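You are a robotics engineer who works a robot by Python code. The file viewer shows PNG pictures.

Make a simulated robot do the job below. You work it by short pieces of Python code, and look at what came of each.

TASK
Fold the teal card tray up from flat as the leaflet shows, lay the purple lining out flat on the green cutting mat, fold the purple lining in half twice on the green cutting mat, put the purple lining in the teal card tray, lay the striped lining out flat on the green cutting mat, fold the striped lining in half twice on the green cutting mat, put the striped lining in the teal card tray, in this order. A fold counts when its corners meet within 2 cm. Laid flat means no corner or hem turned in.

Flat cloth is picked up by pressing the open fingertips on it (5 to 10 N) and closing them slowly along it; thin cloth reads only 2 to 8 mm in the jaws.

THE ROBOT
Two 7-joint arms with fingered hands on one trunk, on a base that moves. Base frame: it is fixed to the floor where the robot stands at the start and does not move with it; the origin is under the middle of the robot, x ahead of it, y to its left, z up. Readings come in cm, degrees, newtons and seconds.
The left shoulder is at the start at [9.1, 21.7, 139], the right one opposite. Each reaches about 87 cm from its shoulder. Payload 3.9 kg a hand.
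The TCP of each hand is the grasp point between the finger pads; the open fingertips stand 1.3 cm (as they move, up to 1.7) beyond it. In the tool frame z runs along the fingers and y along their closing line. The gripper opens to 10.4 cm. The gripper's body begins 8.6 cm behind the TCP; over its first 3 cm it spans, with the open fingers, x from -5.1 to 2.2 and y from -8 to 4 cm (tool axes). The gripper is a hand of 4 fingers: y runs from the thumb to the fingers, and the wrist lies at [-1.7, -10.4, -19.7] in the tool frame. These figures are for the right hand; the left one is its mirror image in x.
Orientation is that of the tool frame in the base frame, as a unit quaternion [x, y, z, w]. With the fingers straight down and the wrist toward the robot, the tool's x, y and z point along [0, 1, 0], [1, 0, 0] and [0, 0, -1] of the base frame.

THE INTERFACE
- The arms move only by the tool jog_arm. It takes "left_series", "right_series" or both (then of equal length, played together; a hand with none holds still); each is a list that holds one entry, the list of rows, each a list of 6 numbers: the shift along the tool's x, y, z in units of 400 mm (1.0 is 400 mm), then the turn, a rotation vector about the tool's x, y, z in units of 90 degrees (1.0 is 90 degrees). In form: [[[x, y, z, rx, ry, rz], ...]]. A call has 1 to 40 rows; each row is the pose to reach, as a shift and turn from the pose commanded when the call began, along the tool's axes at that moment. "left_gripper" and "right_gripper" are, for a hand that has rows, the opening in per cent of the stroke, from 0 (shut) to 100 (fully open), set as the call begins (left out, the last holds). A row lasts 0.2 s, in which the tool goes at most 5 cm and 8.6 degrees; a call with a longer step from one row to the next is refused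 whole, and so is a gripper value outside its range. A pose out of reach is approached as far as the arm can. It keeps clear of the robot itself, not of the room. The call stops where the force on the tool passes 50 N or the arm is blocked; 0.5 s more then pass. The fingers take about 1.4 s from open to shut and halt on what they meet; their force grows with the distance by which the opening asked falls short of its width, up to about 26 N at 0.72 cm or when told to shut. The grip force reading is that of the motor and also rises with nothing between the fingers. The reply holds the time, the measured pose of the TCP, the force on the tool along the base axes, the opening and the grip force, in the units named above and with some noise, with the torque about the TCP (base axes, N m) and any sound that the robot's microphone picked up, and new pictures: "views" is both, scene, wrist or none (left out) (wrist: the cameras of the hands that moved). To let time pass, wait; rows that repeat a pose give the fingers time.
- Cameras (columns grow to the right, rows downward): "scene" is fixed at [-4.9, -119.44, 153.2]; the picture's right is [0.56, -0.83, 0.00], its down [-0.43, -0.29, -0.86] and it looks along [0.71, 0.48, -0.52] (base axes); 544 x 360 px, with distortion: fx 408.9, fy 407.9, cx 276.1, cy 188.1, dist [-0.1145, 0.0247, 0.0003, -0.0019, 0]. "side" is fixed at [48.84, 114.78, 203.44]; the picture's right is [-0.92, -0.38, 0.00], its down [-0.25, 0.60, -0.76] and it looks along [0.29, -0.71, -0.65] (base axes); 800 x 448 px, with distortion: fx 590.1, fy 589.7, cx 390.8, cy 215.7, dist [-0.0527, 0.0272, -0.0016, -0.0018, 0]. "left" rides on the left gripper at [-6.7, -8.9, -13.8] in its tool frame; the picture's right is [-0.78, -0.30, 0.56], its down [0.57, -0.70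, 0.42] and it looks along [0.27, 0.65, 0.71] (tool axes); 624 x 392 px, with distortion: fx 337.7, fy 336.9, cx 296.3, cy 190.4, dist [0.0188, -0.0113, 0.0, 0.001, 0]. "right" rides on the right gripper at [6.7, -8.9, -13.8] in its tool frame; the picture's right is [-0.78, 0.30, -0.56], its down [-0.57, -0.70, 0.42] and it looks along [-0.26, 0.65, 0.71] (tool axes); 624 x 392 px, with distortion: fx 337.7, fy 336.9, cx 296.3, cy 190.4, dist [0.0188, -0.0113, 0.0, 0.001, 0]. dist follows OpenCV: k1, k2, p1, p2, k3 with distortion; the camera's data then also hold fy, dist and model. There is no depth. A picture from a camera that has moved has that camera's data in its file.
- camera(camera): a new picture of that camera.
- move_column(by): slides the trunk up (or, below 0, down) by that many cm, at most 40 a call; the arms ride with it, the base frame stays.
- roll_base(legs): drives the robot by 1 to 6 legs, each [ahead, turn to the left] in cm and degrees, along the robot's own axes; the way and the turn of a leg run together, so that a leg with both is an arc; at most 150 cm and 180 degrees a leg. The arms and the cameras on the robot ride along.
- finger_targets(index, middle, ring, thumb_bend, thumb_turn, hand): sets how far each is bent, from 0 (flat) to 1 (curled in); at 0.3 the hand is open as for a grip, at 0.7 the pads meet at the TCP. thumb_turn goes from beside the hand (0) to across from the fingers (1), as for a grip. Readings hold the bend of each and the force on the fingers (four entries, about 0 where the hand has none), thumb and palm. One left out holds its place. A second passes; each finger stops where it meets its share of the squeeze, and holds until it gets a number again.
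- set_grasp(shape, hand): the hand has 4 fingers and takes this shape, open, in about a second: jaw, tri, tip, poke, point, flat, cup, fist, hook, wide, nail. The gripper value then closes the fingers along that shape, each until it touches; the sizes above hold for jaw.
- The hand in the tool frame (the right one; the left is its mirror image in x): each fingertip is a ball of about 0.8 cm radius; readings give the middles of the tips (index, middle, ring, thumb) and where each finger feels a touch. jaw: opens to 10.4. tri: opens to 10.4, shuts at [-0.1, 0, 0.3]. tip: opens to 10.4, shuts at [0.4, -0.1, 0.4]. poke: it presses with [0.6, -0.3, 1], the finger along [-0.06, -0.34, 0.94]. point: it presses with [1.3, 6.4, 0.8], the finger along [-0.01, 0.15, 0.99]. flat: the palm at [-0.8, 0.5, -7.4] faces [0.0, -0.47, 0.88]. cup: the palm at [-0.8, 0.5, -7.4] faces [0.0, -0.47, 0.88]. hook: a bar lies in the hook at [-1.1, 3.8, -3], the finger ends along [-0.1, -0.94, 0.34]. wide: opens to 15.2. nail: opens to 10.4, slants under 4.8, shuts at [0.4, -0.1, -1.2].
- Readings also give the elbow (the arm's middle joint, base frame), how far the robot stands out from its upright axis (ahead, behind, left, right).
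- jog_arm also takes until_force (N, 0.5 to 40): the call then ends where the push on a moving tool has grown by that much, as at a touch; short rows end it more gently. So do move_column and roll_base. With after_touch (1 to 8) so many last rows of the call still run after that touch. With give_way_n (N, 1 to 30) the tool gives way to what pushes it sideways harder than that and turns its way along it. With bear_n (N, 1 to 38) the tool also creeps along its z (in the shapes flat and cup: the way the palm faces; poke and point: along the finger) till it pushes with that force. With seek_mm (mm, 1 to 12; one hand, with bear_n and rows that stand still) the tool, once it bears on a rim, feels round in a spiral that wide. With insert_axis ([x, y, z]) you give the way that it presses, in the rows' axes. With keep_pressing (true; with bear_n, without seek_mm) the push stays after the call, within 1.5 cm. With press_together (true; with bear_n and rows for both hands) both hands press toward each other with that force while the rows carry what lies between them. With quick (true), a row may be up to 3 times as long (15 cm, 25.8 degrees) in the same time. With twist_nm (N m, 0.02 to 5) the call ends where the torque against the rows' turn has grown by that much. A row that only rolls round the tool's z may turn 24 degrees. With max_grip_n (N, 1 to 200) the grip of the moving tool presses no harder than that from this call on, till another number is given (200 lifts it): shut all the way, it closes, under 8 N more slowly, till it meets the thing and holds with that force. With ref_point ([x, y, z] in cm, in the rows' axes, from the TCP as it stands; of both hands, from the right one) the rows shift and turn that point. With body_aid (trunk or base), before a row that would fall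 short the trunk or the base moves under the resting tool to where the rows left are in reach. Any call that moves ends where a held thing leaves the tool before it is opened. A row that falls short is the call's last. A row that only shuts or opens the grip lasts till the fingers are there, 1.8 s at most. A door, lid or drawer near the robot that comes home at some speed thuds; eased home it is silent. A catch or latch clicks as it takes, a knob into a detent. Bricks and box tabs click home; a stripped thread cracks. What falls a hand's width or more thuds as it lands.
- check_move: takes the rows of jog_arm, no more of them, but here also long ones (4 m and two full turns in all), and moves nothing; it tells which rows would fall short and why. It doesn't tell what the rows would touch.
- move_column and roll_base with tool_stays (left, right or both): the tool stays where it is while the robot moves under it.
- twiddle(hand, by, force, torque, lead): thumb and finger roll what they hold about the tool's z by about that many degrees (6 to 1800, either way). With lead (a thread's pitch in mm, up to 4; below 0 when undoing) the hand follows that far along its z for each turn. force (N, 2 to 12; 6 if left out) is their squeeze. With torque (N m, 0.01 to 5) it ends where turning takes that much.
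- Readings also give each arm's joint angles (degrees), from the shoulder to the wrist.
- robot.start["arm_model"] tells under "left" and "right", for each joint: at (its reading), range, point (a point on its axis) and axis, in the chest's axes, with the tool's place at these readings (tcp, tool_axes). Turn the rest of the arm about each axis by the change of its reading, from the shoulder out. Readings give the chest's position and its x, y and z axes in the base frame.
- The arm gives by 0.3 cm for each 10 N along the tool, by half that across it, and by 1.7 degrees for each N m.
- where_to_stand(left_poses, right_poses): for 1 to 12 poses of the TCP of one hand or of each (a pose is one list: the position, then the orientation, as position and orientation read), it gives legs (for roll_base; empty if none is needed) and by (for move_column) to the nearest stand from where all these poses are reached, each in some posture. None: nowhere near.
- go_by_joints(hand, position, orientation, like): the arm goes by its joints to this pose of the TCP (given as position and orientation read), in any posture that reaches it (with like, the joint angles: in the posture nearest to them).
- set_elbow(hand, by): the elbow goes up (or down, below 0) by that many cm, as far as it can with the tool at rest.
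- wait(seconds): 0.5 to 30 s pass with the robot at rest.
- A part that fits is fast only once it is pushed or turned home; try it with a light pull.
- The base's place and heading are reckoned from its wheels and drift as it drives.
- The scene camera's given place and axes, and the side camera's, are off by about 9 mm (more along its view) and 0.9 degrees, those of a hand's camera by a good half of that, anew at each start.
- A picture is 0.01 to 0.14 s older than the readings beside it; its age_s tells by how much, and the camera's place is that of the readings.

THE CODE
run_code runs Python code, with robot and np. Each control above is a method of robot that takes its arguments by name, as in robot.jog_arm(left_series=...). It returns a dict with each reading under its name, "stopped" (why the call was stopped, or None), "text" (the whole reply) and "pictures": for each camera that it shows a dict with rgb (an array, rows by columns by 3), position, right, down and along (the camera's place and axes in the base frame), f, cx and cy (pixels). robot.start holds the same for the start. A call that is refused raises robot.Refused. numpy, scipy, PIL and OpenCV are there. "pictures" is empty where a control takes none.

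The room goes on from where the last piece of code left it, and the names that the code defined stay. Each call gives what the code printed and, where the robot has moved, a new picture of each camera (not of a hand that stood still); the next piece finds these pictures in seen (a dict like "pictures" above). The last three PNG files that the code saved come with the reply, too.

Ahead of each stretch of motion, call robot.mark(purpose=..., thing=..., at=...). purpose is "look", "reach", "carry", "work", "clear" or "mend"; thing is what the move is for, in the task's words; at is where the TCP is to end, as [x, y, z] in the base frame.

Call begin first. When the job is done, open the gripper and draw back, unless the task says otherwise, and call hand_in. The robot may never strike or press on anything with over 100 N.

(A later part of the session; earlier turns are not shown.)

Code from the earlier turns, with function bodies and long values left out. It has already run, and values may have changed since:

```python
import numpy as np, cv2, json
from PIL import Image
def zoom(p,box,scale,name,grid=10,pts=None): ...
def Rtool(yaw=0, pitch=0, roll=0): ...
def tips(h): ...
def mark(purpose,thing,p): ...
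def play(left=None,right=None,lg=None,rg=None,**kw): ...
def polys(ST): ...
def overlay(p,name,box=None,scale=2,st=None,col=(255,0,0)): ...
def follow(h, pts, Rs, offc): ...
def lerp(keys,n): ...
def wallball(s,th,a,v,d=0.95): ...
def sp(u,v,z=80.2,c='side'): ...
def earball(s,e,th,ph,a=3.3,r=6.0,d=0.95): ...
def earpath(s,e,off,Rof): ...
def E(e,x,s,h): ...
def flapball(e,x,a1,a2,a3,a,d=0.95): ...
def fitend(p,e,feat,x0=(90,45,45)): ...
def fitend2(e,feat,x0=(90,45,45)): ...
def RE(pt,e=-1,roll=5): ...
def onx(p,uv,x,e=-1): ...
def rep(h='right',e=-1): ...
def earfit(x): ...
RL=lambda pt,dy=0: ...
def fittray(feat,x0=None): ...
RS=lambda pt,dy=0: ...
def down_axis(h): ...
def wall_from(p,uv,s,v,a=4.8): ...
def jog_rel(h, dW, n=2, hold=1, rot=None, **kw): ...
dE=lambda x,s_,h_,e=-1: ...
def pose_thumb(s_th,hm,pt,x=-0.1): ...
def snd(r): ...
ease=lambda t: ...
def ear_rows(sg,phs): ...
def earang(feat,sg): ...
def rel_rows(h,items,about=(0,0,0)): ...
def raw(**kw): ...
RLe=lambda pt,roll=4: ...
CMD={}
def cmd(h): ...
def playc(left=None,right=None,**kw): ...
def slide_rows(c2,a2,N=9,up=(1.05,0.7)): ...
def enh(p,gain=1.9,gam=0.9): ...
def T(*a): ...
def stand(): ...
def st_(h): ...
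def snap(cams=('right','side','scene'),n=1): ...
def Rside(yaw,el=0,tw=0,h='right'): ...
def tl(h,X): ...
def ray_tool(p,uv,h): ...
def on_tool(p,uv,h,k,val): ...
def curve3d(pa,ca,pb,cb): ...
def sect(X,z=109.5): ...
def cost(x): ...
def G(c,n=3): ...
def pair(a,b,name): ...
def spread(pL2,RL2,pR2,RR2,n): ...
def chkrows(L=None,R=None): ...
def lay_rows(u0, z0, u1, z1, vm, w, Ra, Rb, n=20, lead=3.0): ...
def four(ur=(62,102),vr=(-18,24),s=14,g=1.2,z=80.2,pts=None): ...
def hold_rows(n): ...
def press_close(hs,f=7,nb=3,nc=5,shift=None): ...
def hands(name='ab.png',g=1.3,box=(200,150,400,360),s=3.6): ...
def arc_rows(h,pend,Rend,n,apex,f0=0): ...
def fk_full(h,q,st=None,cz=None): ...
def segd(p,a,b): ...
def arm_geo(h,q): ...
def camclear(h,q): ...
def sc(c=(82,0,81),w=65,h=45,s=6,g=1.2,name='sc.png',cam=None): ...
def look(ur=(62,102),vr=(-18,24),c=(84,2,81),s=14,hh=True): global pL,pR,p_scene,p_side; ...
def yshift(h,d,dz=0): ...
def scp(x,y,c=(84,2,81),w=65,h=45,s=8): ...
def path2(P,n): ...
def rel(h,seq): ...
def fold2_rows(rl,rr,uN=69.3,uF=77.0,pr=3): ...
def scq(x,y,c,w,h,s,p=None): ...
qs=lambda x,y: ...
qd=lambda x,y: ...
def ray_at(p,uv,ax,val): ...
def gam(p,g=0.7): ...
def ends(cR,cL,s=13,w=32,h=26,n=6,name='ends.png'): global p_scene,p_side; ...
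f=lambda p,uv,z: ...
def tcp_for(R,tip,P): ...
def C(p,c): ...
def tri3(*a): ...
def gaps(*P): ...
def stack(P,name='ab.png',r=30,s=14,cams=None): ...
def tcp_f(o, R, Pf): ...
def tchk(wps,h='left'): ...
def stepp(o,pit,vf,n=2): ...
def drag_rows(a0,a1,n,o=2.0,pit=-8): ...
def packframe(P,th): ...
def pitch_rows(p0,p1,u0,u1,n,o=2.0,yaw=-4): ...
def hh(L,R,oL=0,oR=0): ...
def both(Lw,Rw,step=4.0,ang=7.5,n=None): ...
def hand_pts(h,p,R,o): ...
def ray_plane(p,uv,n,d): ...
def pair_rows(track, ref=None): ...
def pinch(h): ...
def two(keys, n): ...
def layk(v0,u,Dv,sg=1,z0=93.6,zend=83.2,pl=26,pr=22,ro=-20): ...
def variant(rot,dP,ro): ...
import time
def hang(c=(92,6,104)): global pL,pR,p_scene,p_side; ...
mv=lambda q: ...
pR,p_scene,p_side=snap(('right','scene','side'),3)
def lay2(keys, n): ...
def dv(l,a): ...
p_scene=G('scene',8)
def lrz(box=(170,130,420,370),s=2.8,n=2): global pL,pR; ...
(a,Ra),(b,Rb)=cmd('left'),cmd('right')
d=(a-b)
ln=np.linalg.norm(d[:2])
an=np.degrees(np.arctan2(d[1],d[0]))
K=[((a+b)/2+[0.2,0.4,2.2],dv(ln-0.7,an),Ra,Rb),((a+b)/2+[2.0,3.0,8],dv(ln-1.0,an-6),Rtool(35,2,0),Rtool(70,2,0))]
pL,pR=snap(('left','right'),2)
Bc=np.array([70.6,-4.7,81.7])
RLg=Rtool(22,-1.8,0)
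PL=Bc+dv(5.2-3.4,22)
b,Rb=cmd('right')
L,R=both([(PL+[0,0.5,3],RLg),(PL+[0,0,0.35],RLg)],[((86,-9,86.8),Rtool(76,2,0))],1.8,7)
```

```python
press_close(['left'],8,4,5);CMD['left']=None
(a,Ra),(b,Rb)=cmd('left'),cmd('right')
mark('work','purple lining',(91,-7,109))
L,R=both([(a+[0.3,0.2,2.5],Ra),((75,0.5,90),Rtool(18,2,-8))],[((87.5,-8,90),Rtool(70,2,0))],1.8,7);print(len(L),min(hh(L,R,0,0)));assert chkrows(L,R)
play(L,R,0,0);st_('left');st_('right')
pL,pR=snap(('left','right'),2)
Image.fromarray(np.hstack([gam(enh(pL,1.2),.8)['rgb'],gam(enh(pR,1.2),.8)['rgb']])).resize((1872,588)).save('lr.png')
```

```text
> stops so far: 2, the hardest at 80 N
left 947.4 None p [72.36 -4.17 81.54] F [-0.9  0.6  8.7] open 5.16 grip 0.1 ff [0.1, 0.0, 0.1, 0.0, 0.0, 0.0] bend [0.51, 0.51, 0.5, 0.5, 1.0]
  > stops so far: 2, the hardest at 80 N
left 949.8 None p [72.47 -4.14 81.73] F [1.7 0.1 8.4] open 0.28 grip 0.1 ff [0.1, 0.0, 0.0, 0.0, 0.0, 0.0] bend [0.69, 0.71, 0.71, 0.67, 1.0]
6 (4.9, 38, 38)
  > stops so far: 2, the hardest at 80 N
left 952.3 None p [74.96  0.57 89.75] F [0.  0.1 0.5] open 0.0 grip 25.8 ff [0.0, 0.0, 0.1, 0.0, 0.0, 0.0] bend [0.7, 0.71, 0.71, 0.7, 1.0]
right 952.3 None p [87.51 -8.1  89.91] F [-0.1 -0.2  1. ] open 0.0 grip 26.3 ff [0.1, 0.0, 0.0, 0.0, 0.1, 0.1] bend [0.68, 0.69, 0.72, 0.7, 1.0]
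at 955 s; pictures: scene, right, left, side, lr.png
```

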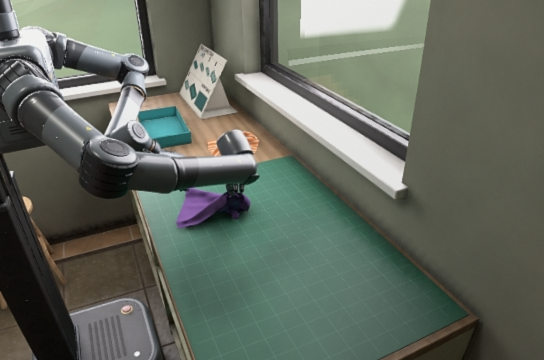

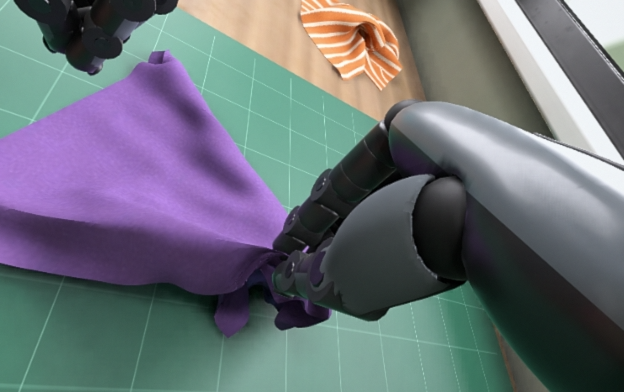

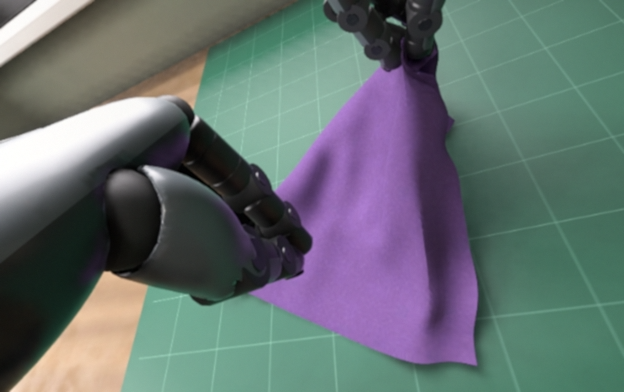

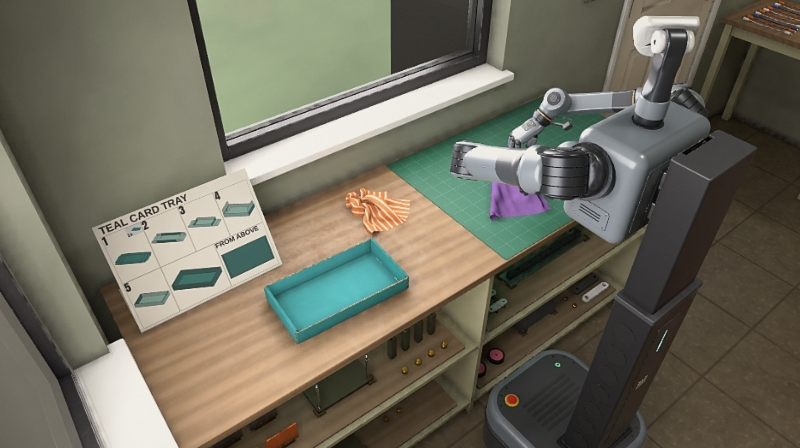

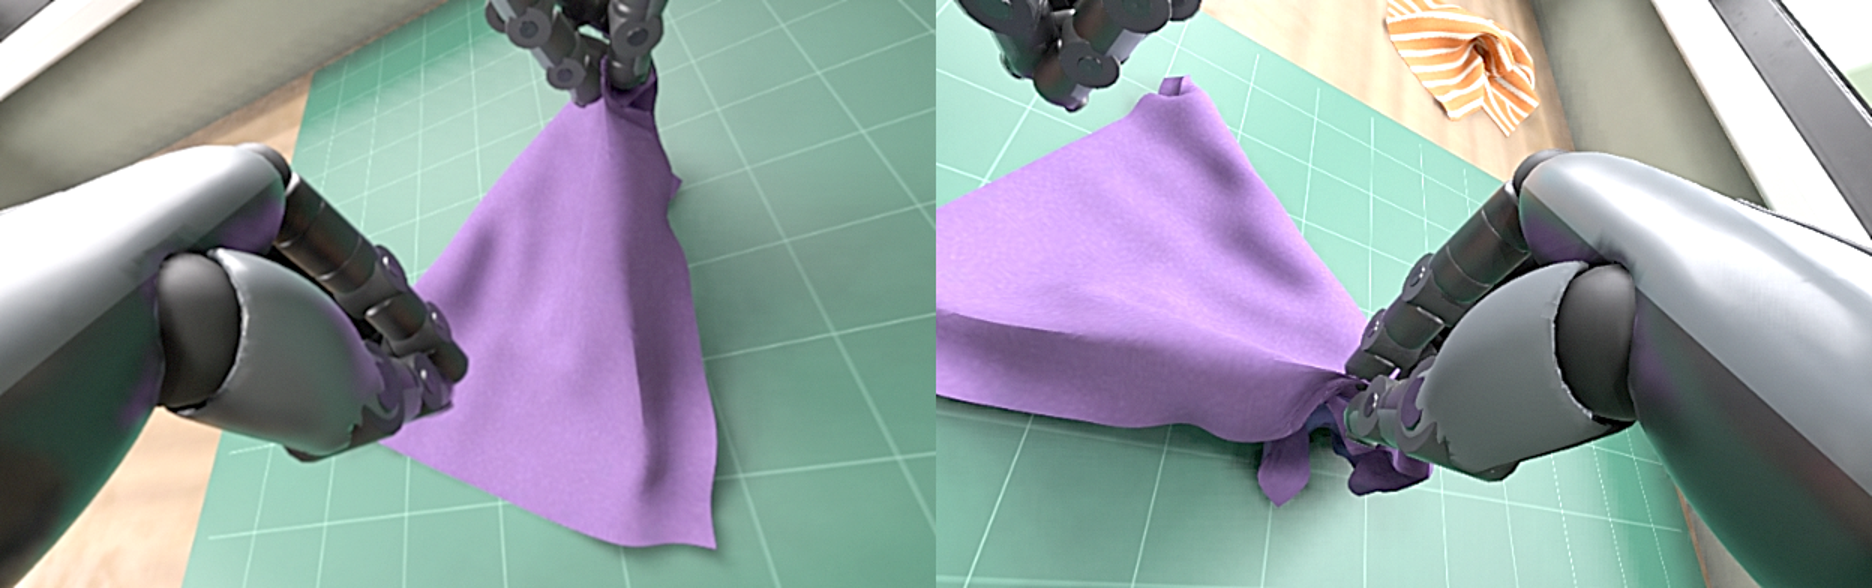

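```python
look(ur=(64,94),vr=(-16,14),c=(78,-4,84),s=18)
print(T((pL,(477,365)),(p_scene,(177,226))))
for uv in [(432,335),(428,290),(424,230),(477,290),(420,363),(330,330)]: print(uv,ray_at(pL,uv,2,80.5),ray_at(pL,uv,2,82))
```

```text
(array([70.3, -6.5, 81. ]), array([[ 0.1,  0.2],
       [ 0. , -0. ]]))
(432, 335) [72.2 -4.5 80.5] [71.9 -4.7 82. ]
(428, 290) [74.9 -4.9 80.5] [74.4 -5.1 82. ]
(424, 230) [79.2 -5.7 80.5] [78.4 -5.7 82. ]
(477, 290) [74.4 -7.7 80.5] [74.  -7.7 82. ]
(420, 363) [70.7 -3.5 80.5] [70.5 -3.7 82. ]
(330, 330) [73.2  2.1 80.5] [72.9  1.5 82. ]
at 965 s; pictures: four.png, sc.png
```

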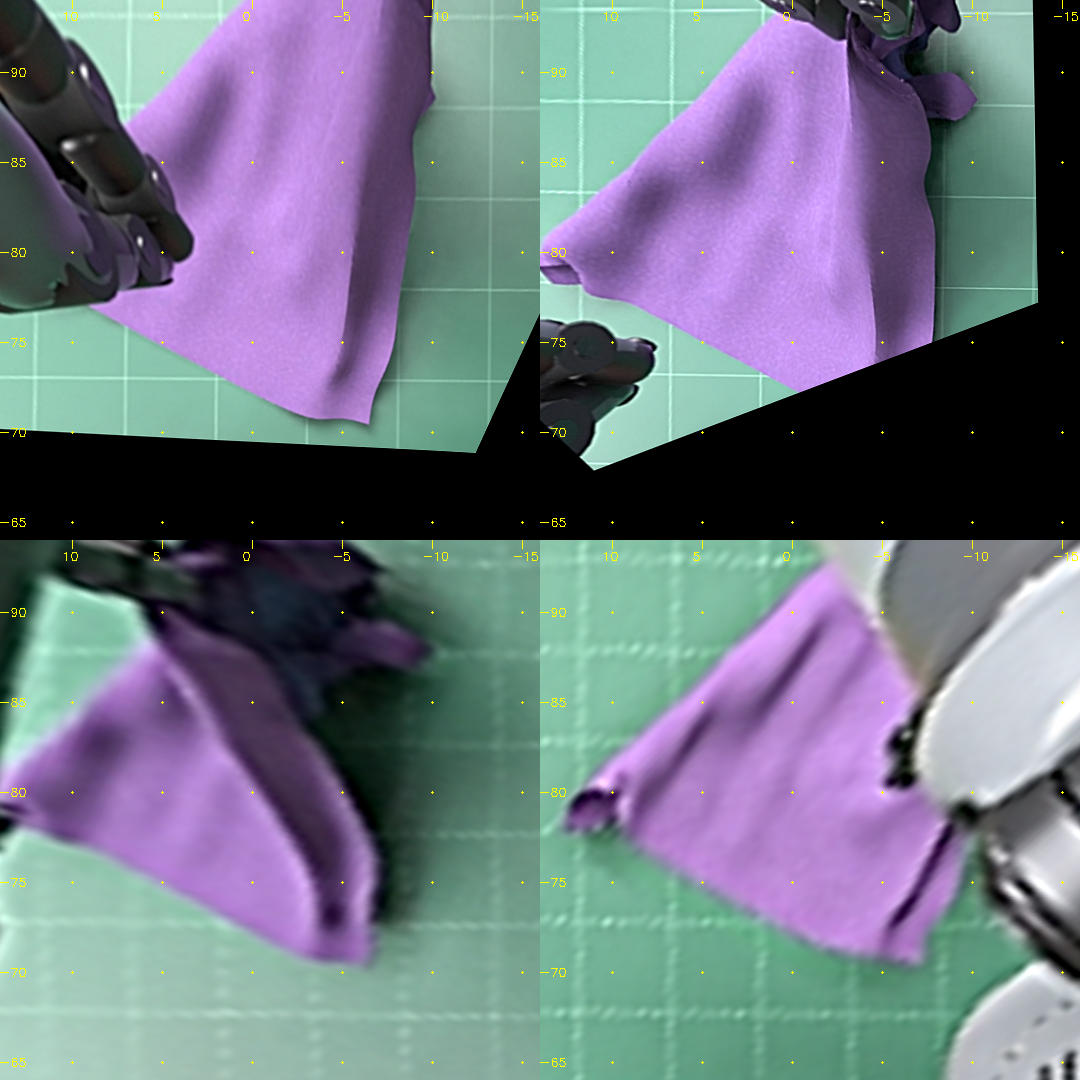

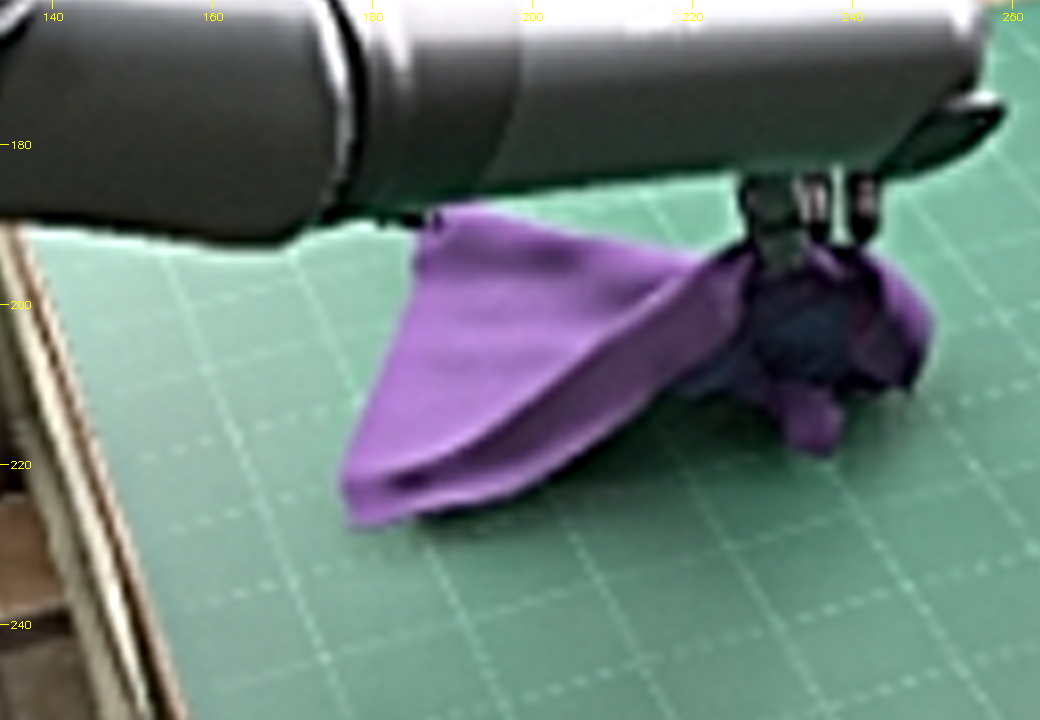

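```python
RLg=Rtool(52,0.6,0);PL=np.array([71.9,-6.1,81.7])+dv(3.0,52)
mark('mend','purple lining',PL)
L,R=both([(PL+[0,0,3.5],RLg),(PL+[0,0,0.35],RLg)],[((87.3,-7.5,88.3),Rtool(88,2,0))],1.8,7);print(len(L),min(hh(L,R,4.4,0)));assert chkrows(L,R)
play(L,R,42,None);st_('left');print(np.round(tips('left'),2))
lrz()
```

```text
7 (1.2, 38, 38)
  > stops so far: 2, the hardest at 80 N
left 968.1 None p [73.65 -4.01 82.2 ] F [-0.1 -0.3  0.5] open 4.26 grip 0.0 ff [0.0, 0.0, 0.0, 0.0, 0.0, 0.0] bend [0.53, 0.53, 0.53, 0.54, 1.0]
[[76.19 -2.18 81.85]
 [74.61 -0.98 81.89]
 [73.    0.33 82.08]
 [71.78 -6.46 81.83]]
at 968 s; pictures: scene, right, left, side, lr.png
```

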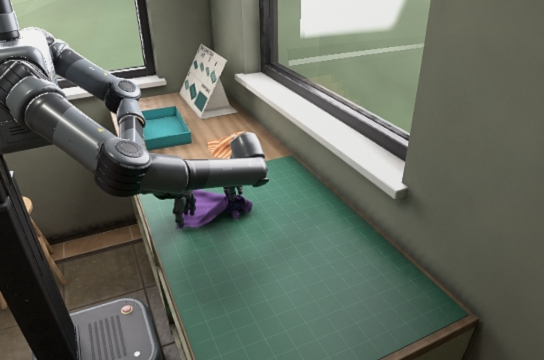

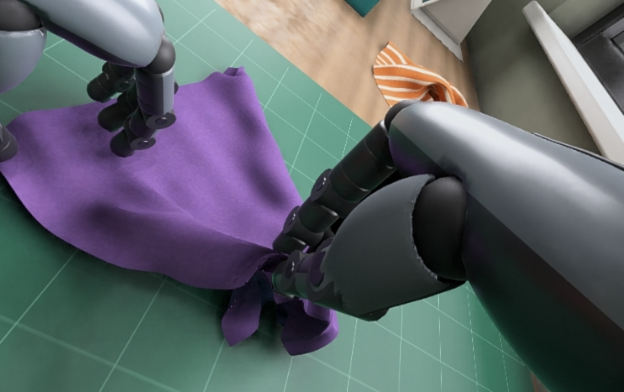

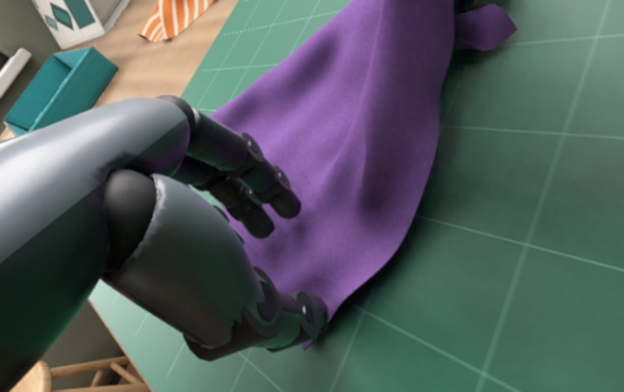

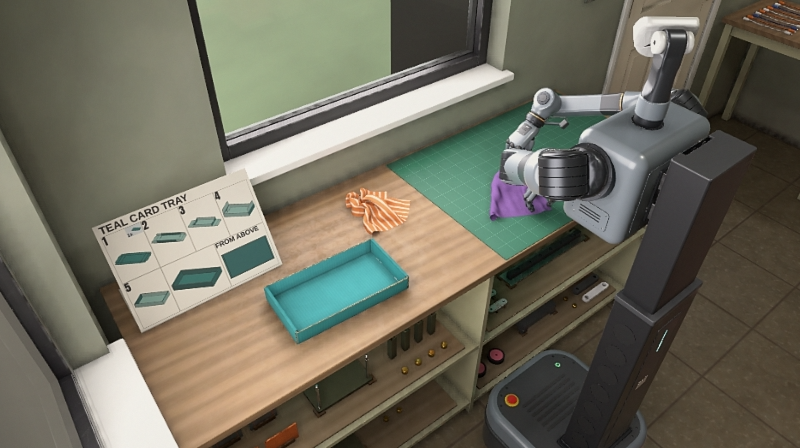

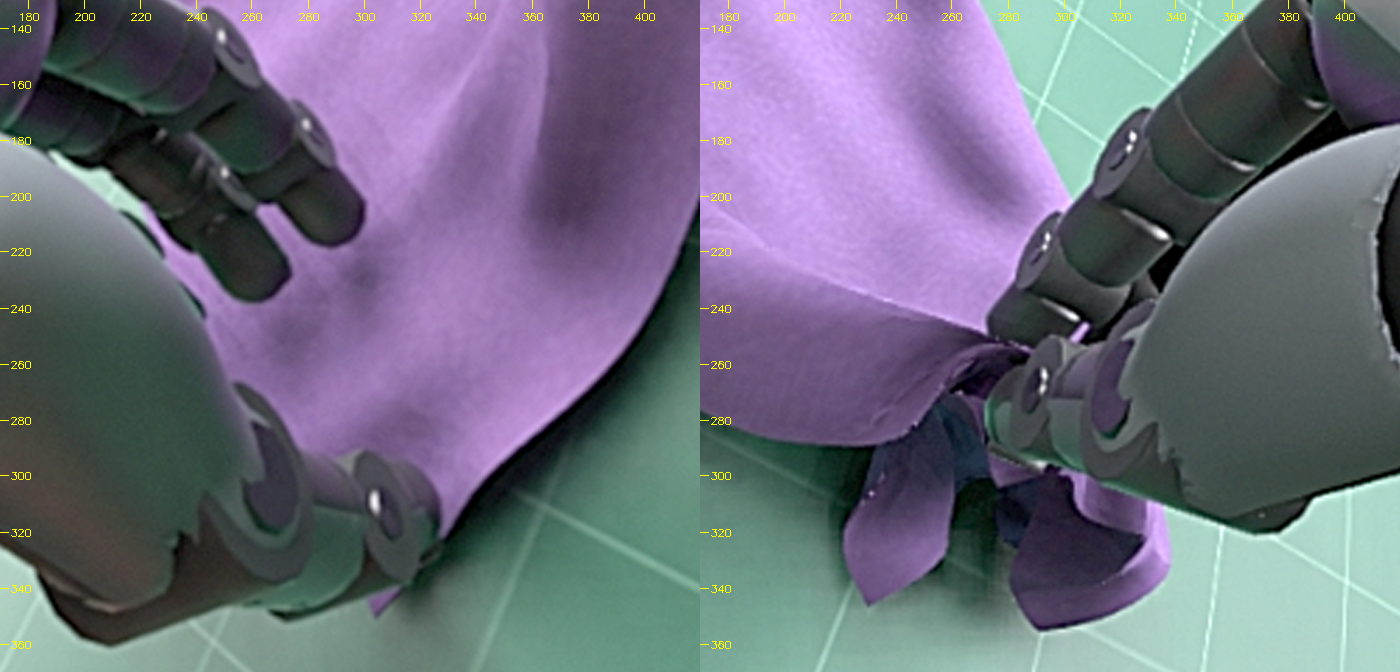

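```python
raw(left_series=[[[0,0.35/40,0.25/40,0,0,0]]*4],bear_n=8);st_('left');print(np.round(tips('left'),2))
raw(left_series=hold_rows(5),left_gripper=0.,bear_n=8);st_('left');CMD['left']=None
lrz()
```

```text
> stops so far: 2, the hardest at 80 N
left 969.2 None p [73.86 -3.61 81.68] F [-2.2  0.1  8.9] open 4.29 grip 0.1 ff [0.1, 0.0, 0.1, 0.1, 0.0, 0.0] bend [0.53, 0.53, 0.53, 0.54, 1.0]
[[76.36 -1.9  81.31]
 [74.81 -0.63 81.26]
 [73.2   0.74 81.52]
 [71.98 -6.06 81.34]]
  > stops so far: 2, the hardest at 80 N
left 970.7 None p [73.82 -3.76 81.7 ] F [-1.  -1.2  8.6] open 0.3 grip 0.0 ff [0.0, 0.1, 0.1, 0.0, 0.0, 0.1] bend [0.7, 0.69, 0.71, 0.66, 1.0]
at 971 s; pictures: scene, left, side, lr.png
```

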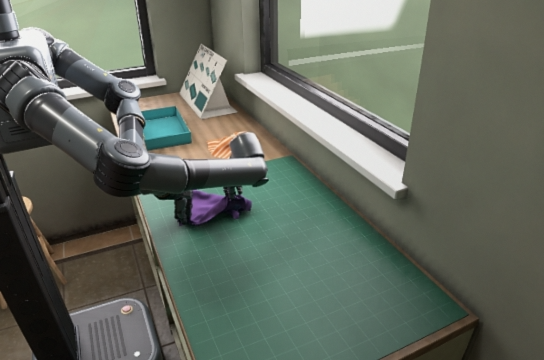

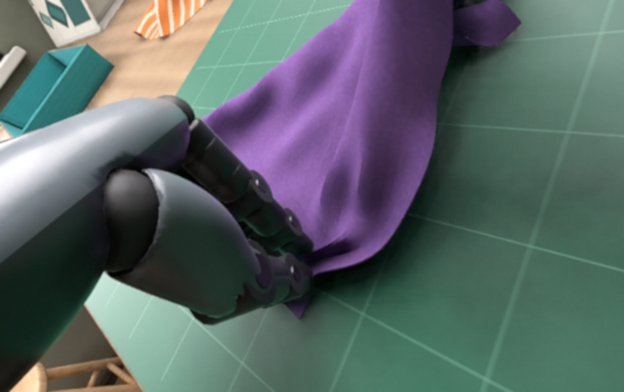

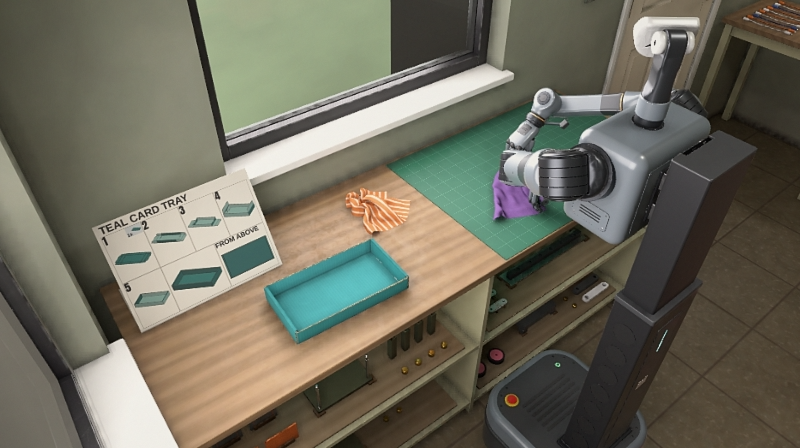

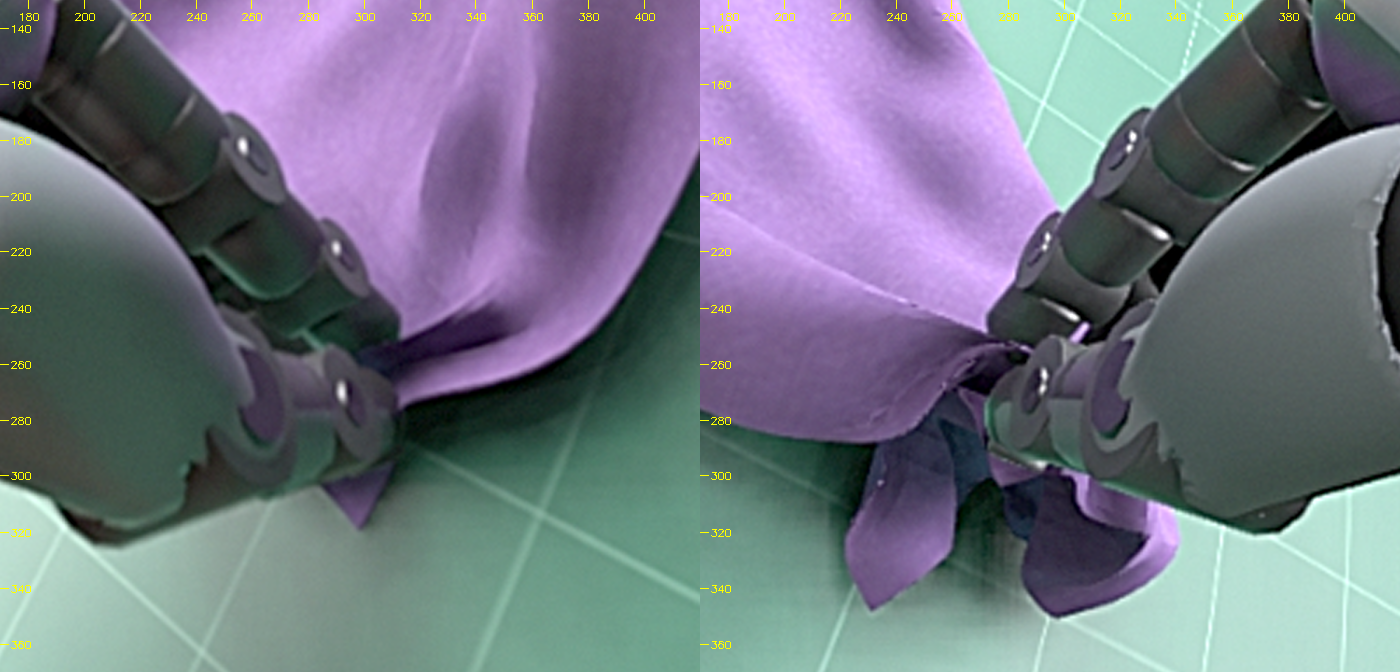

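```python
(a,Ra),(b,Rb)=cmd('left'),cmd('right');d=a-b;print(np.linalg.norm(d))
mark('work','purple lining',(93,-5,111))
m=(a+b)/2
K=[(m+[0,0.5,2.0],d*0.5+dv(15,160)*0.5,Rtool(44,1,0),Rtool(88,2,0)),(m+[3,4,10],dv(15.2,148),Rtool(24,4,0),Rtool(80,4,0)),((90,2,105),dv(15.4,115),Rtool(-6,8,0),Rtool(48,8,0)),((93,3,111),dv(15.5,90),Rtool(-28,12,0),Rtool(24,12,0))]
L,R=lay2(K,22);print(hh(L,R));assert chkrows(L,R)
play(L[:7],R[:7],0,0);st_('left');st_('right')
pL=G('left',1);Image.fromarray(gam(enh(pL,1.2),.8)['rgb']).save('a.png')
```

```text
15.74294780633447
[(3.4, 39, 38), (3.6, 39, 38), (3.8, 38, 38), (4.2, 38, 38), (4.7, 38, 38), (5.2, 38, 38), (5.8, 38, 38), (6.4, 38, 38), (6.7, 38, 38), (6.8, 38, 38), (6.9, 38, 38), (6.9, 38, 38), (7.0, 38, 38), (7.1, 38, 38), (7.2, 38, 38), (7.3, 38, 38), (7.3, 38, 38), (7.4, 38, 38), (7.5, 38, 38), (7.5, 38, 38), (7.6, 38, 38), (7.6, 38, 38)]
  > stops so far: 2, the hardest at 80 N
left 973.2 None p [76.05  1.26 92.2 ] F [-1.2  0.2  0.2] open 0.02 grip 26.3 ff [0.0, 0.0, 0.0, 0.0, 0.0, 0.0] bend [0.71, 0.71, 0.72, 0.7, 1.0]
right 973.2 None p [89.02 -6.11 93.1 ] F [ 0.7  0.2 -0.9] open 0.0 grip 25.8 ff [0.0, 0.1, 0.0, 0.1, 0.0, 0.1] bend [0.68, 0.69, 0.72, 0.7, 1.0]
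at 974 s; pictures: scene, right, left, side, a.png
```

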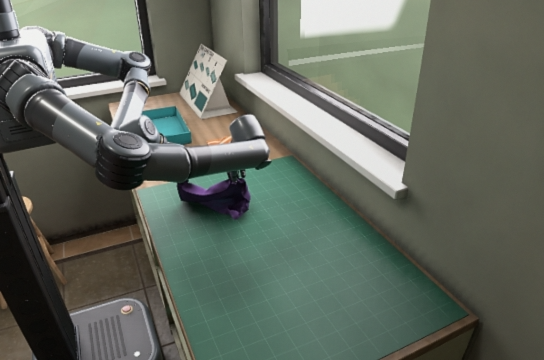

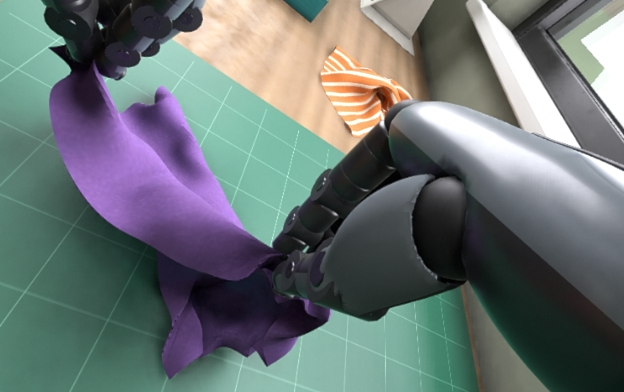

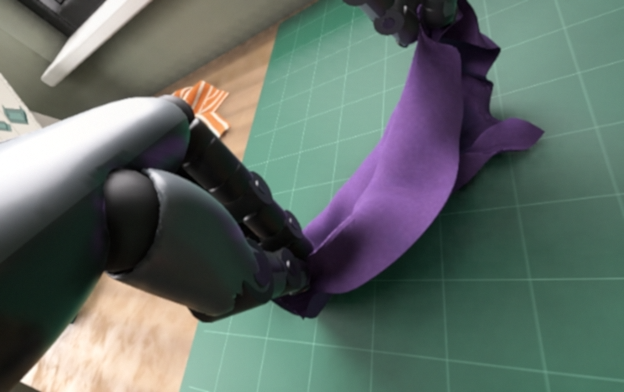

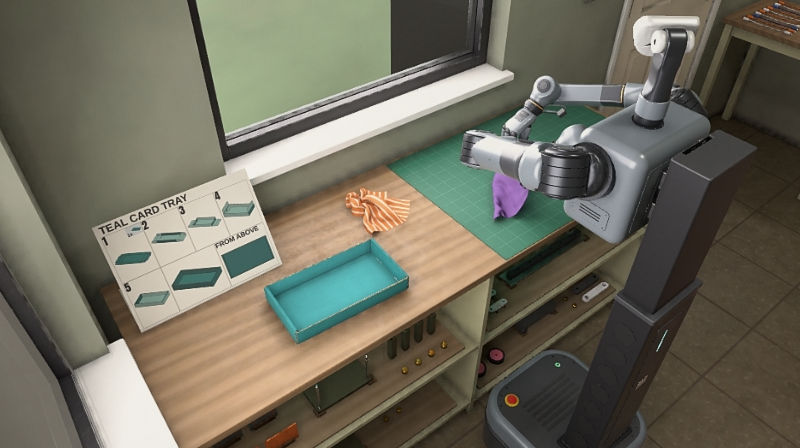

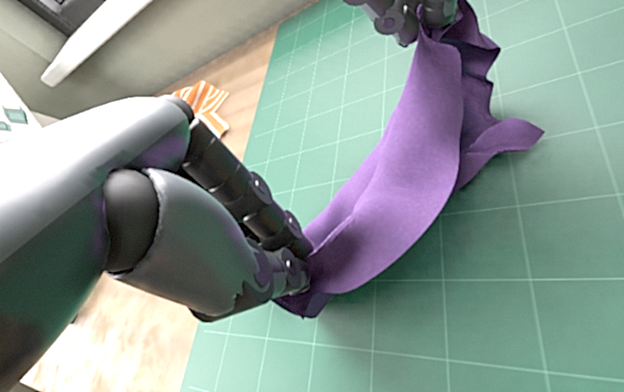

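```python
K=[((90,2,105),dv(16.0,115),Rtool(-4,8,0),Rtool(46,8,0)),((93,3,112),dv(16.4,90),Rtool(-22,12,0),Rtool(18,12,0))]
L,R=lay2(K,15);assert min(hh(L,R))[0]>2.5;assert chkrows(L,R)
play(L,R);st_('left');st_('right')
time.sleep(1.5);hang((93,3,100))
```

```text
> stops so far: 2, the hardest at 80 N
left 978.2 None p [ 92.89  11.17 112.12] F [-0.  -0.6 -0.5] open 0.02 grip 26.2 ff [0.0, 0.0, 0.0, 0.1, 0.0, 0.1] bend [0.71, 0.71, 0.72, 0.7, 1.0]
right 978.2 None p [ 93.06  -5.17 112.09] F [-0.  -0.4 -0.1] open 0.0 grip 25.3 ff [0.1, 0.1, 0.0, 0.0, 0.0, 0.0] bend [0.68, 0.69, 0.72, 0.7, 1.0]
at 980 s; pictures: scene, right, left, side, sd.png, a.png, lr.png
```

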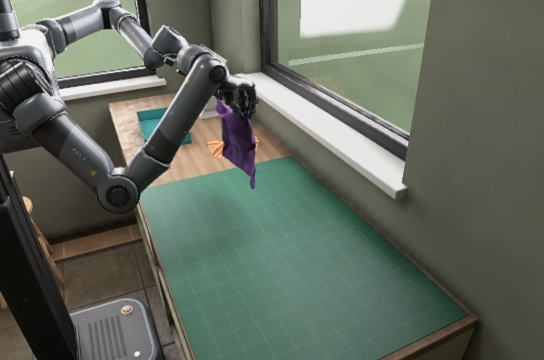

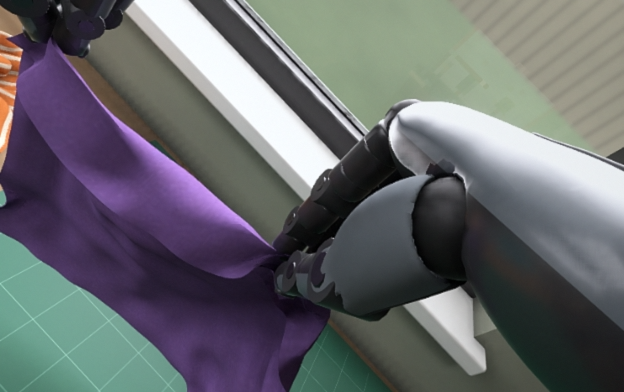

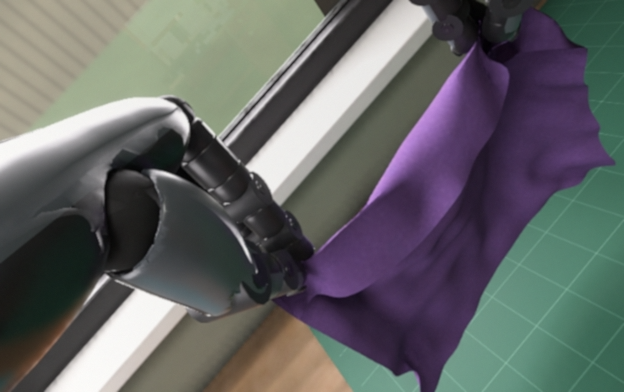

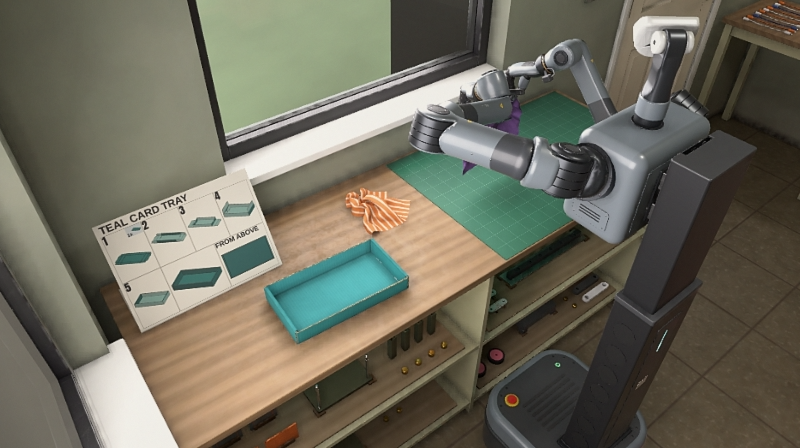

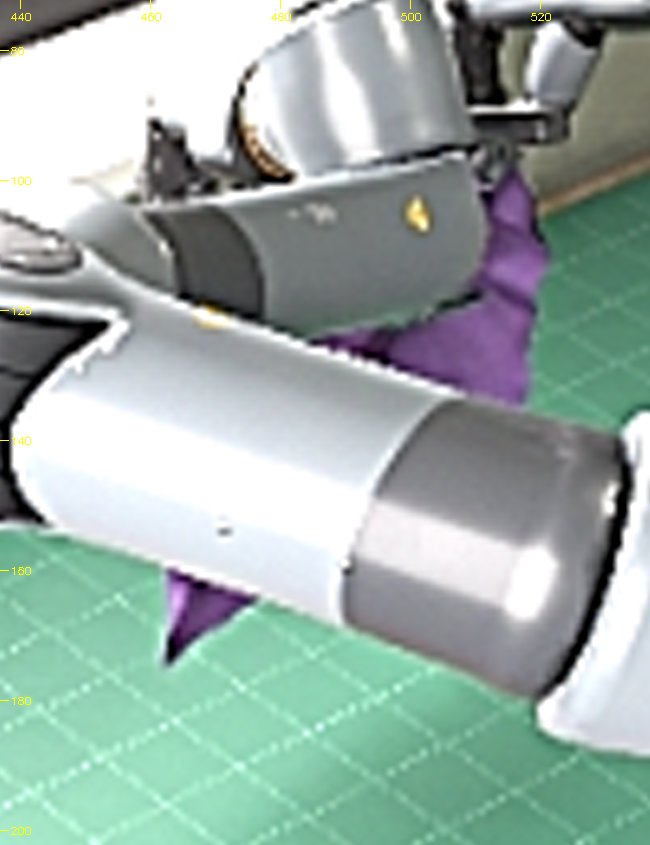

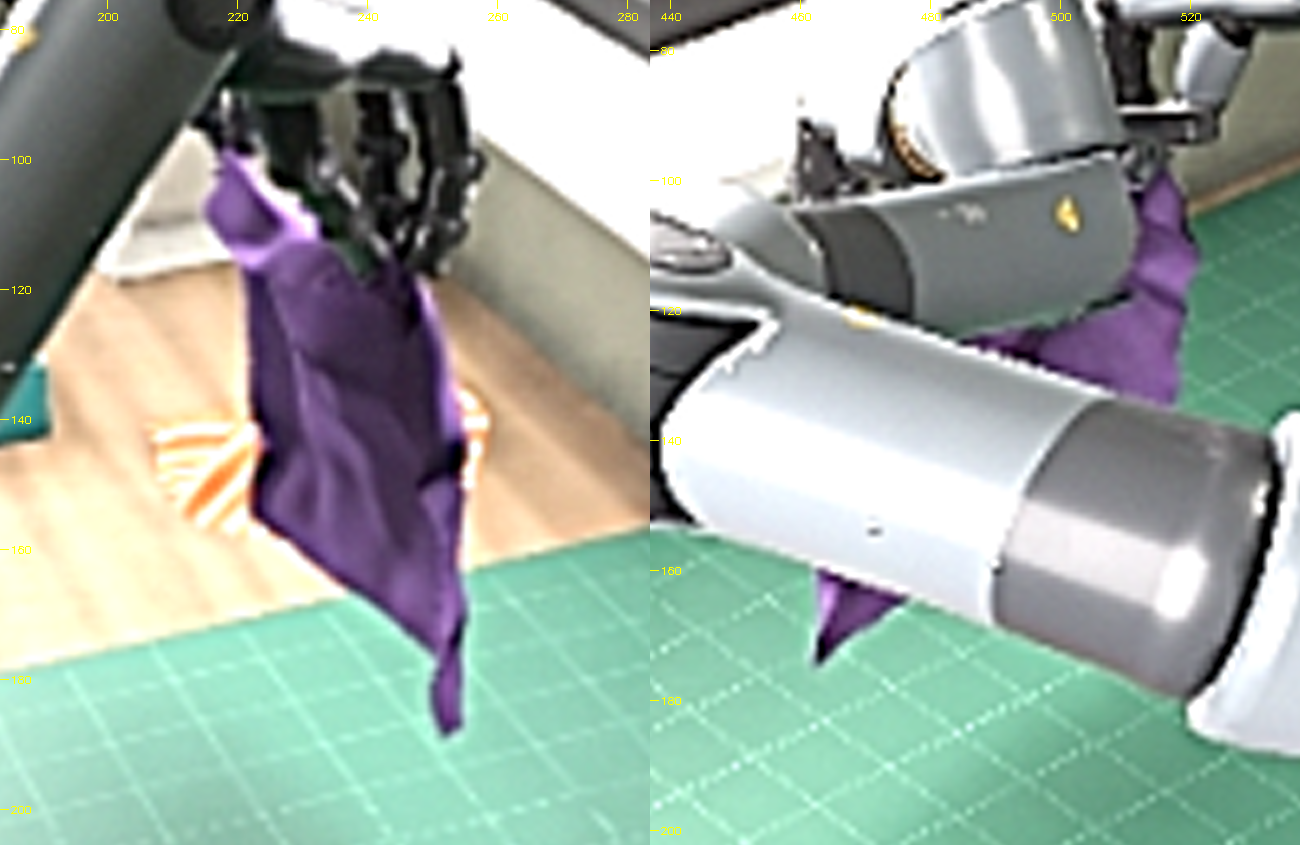

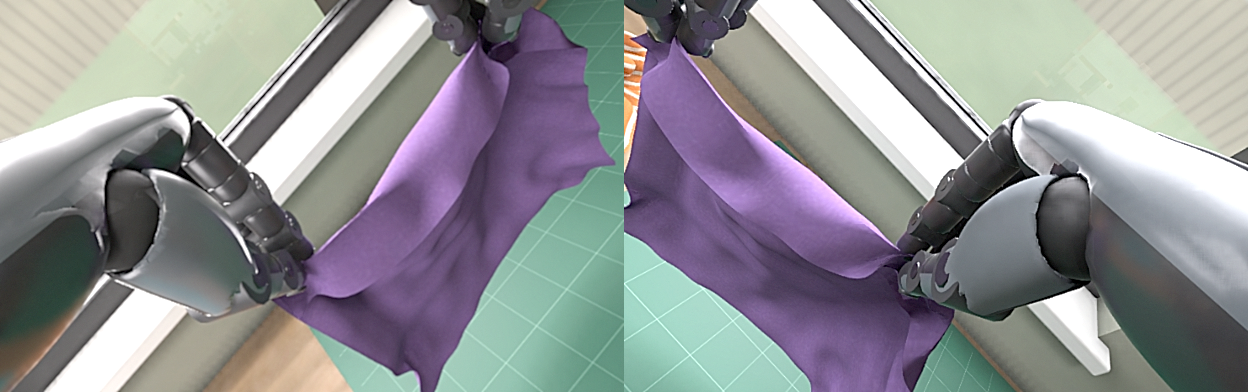

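```python
print('A',T((p_side,(462.5,174.5)),(p_scene,(222.5,154))),'D',T((pL,(615,163)),(p_scene,(252.5,189))))
print('header',T((pL,(440,213)),(pR,(120,214))), 'ridge',T((pL,(372,195)),(pR,(125,126))))
print('wing',T((pL,(585,48)),(p_side,(520,120))),T((pL,(545,12)),(p_side,(520,110))))
D1=dv(17.0,90)
K=[((99.5,4,107.5),D1,Rtool(-20,14,0),Rtool(17,14,0)),((93,4,104.0),D1,Rtool(-20,16,0),Rtool(17,16,0)),((76.5,4,87.2),D1,Rtool(-20,16,0),Rtool(17,16,0)),((73.2,4,85.6),D1,Rtool(-20,10,0),Rtool(17,10,0)),((74.0,4,82.5),D1,Rtool(-20,2,0),Rtool(17,2,0))]
L,R=lay2(K,28);print(chkrows(L,R),min(hh(L,R)))
```

```text
A (array([92.3, 13.5, 90.6]), array([[-0.4, -0.6],
       [-0.4,  0.5]])) D (array([ 92.4, -12.4,  91. ]), array([[-1.4, -0.7],
       [-0.3,  0.2]]))
header (array([ 91.7,   3.6, 105.8]), array([[ 1.4,  0.9],
       [ 1.3, -1.2]])) ridge (array([ 92.1,   5.9, 110.7]), array([[ 0.7,  0.5],
       [ 0.7, -0.6]]))
wing (array([ 99.6, -21.6,  94.5]), array([[-6.6,  6.7],
       [ 1.9, -1. ]])) (array([121.8, -48.3,  78.7]), array([[-2.1,  3.9],
       [ 1.2, -1.1]]))
True (4.2, 38, 38)
at 980 s; pictures: scene, side
```

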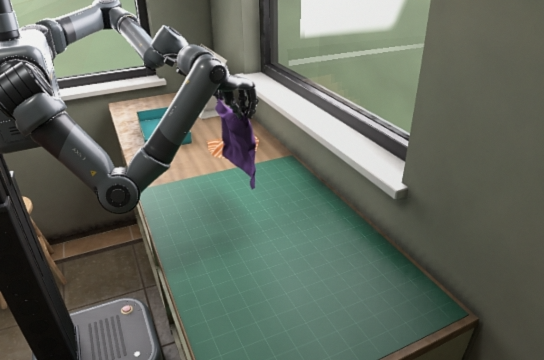

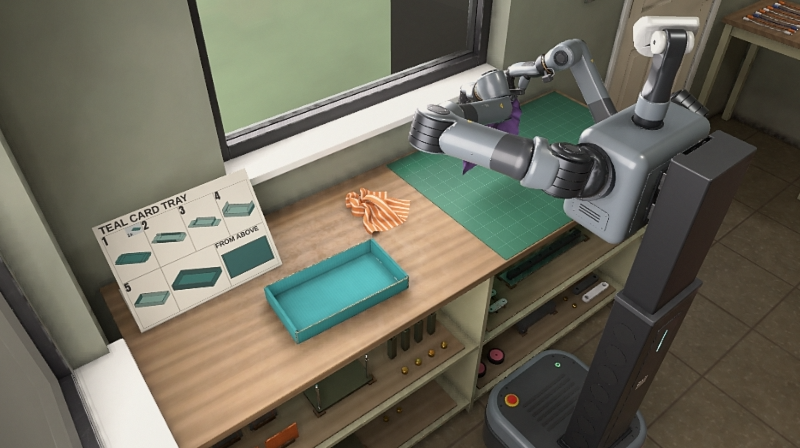

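```python
D1=dv(17.0,90);V=6.0
K=[((99.8,V,104.2),D1,Rtool(-20,16,0),Rtool(17,16,0)),((93,V,99.8),D1,Rtool(-20,16,0),Rtool(17,16,0)),((77,V,87.4),D1,Rtool(-20,16,0),Rtool(17,16,0)),((73.4,V,86.2),D1,Rtool(-20,10,0),Rtool(17,10,0)),((74.6,V,82.6),D1,Rtool(-20,2,0),Rtool(17,2,0))]
L,R=lay2(K,28);assert chkrows(L,R) and min(hh(L,R))[0]>2.5
mark('work','purple lining',R[-1][0])
play(L,R);st_('left');st_('right')
look(ur=(64,104),vr=(-16,24),c=(84,3,81),s=13)
Image.fromarray(np.hstack([gam(enh(pL,1.2),.8)['rgb'],gam(enh(pR,1.2),.8)['rgb']])).resize((1872,588)).save('lr.png')
```

```text
> stops so far: 2, the hardest at 80 N
left 985.8 None p [74.57 14.72 82.7 ] F [ 0.9 -0.4  0.3] open 0.02 grip 25.9 ff [0.0, 0.1, 0.0, 0.0, 0.1, 0.0] bend [0.71, 0.71, 0.72, 0.7, 1.0]
right 985.8 None p [74.66 -2.4  82.48] F [-0.3 -0.2 -0.2] open 0.0 grip 25.8 ff [0.0, 0.0, 0.1, 0.0, 0.0, 0.0] bend [0.68, 0.69, 0.72, 0.7, 1.0]
at 986 s; pictures: scene, right, left, side, four.png, sc.png, lr.png
```

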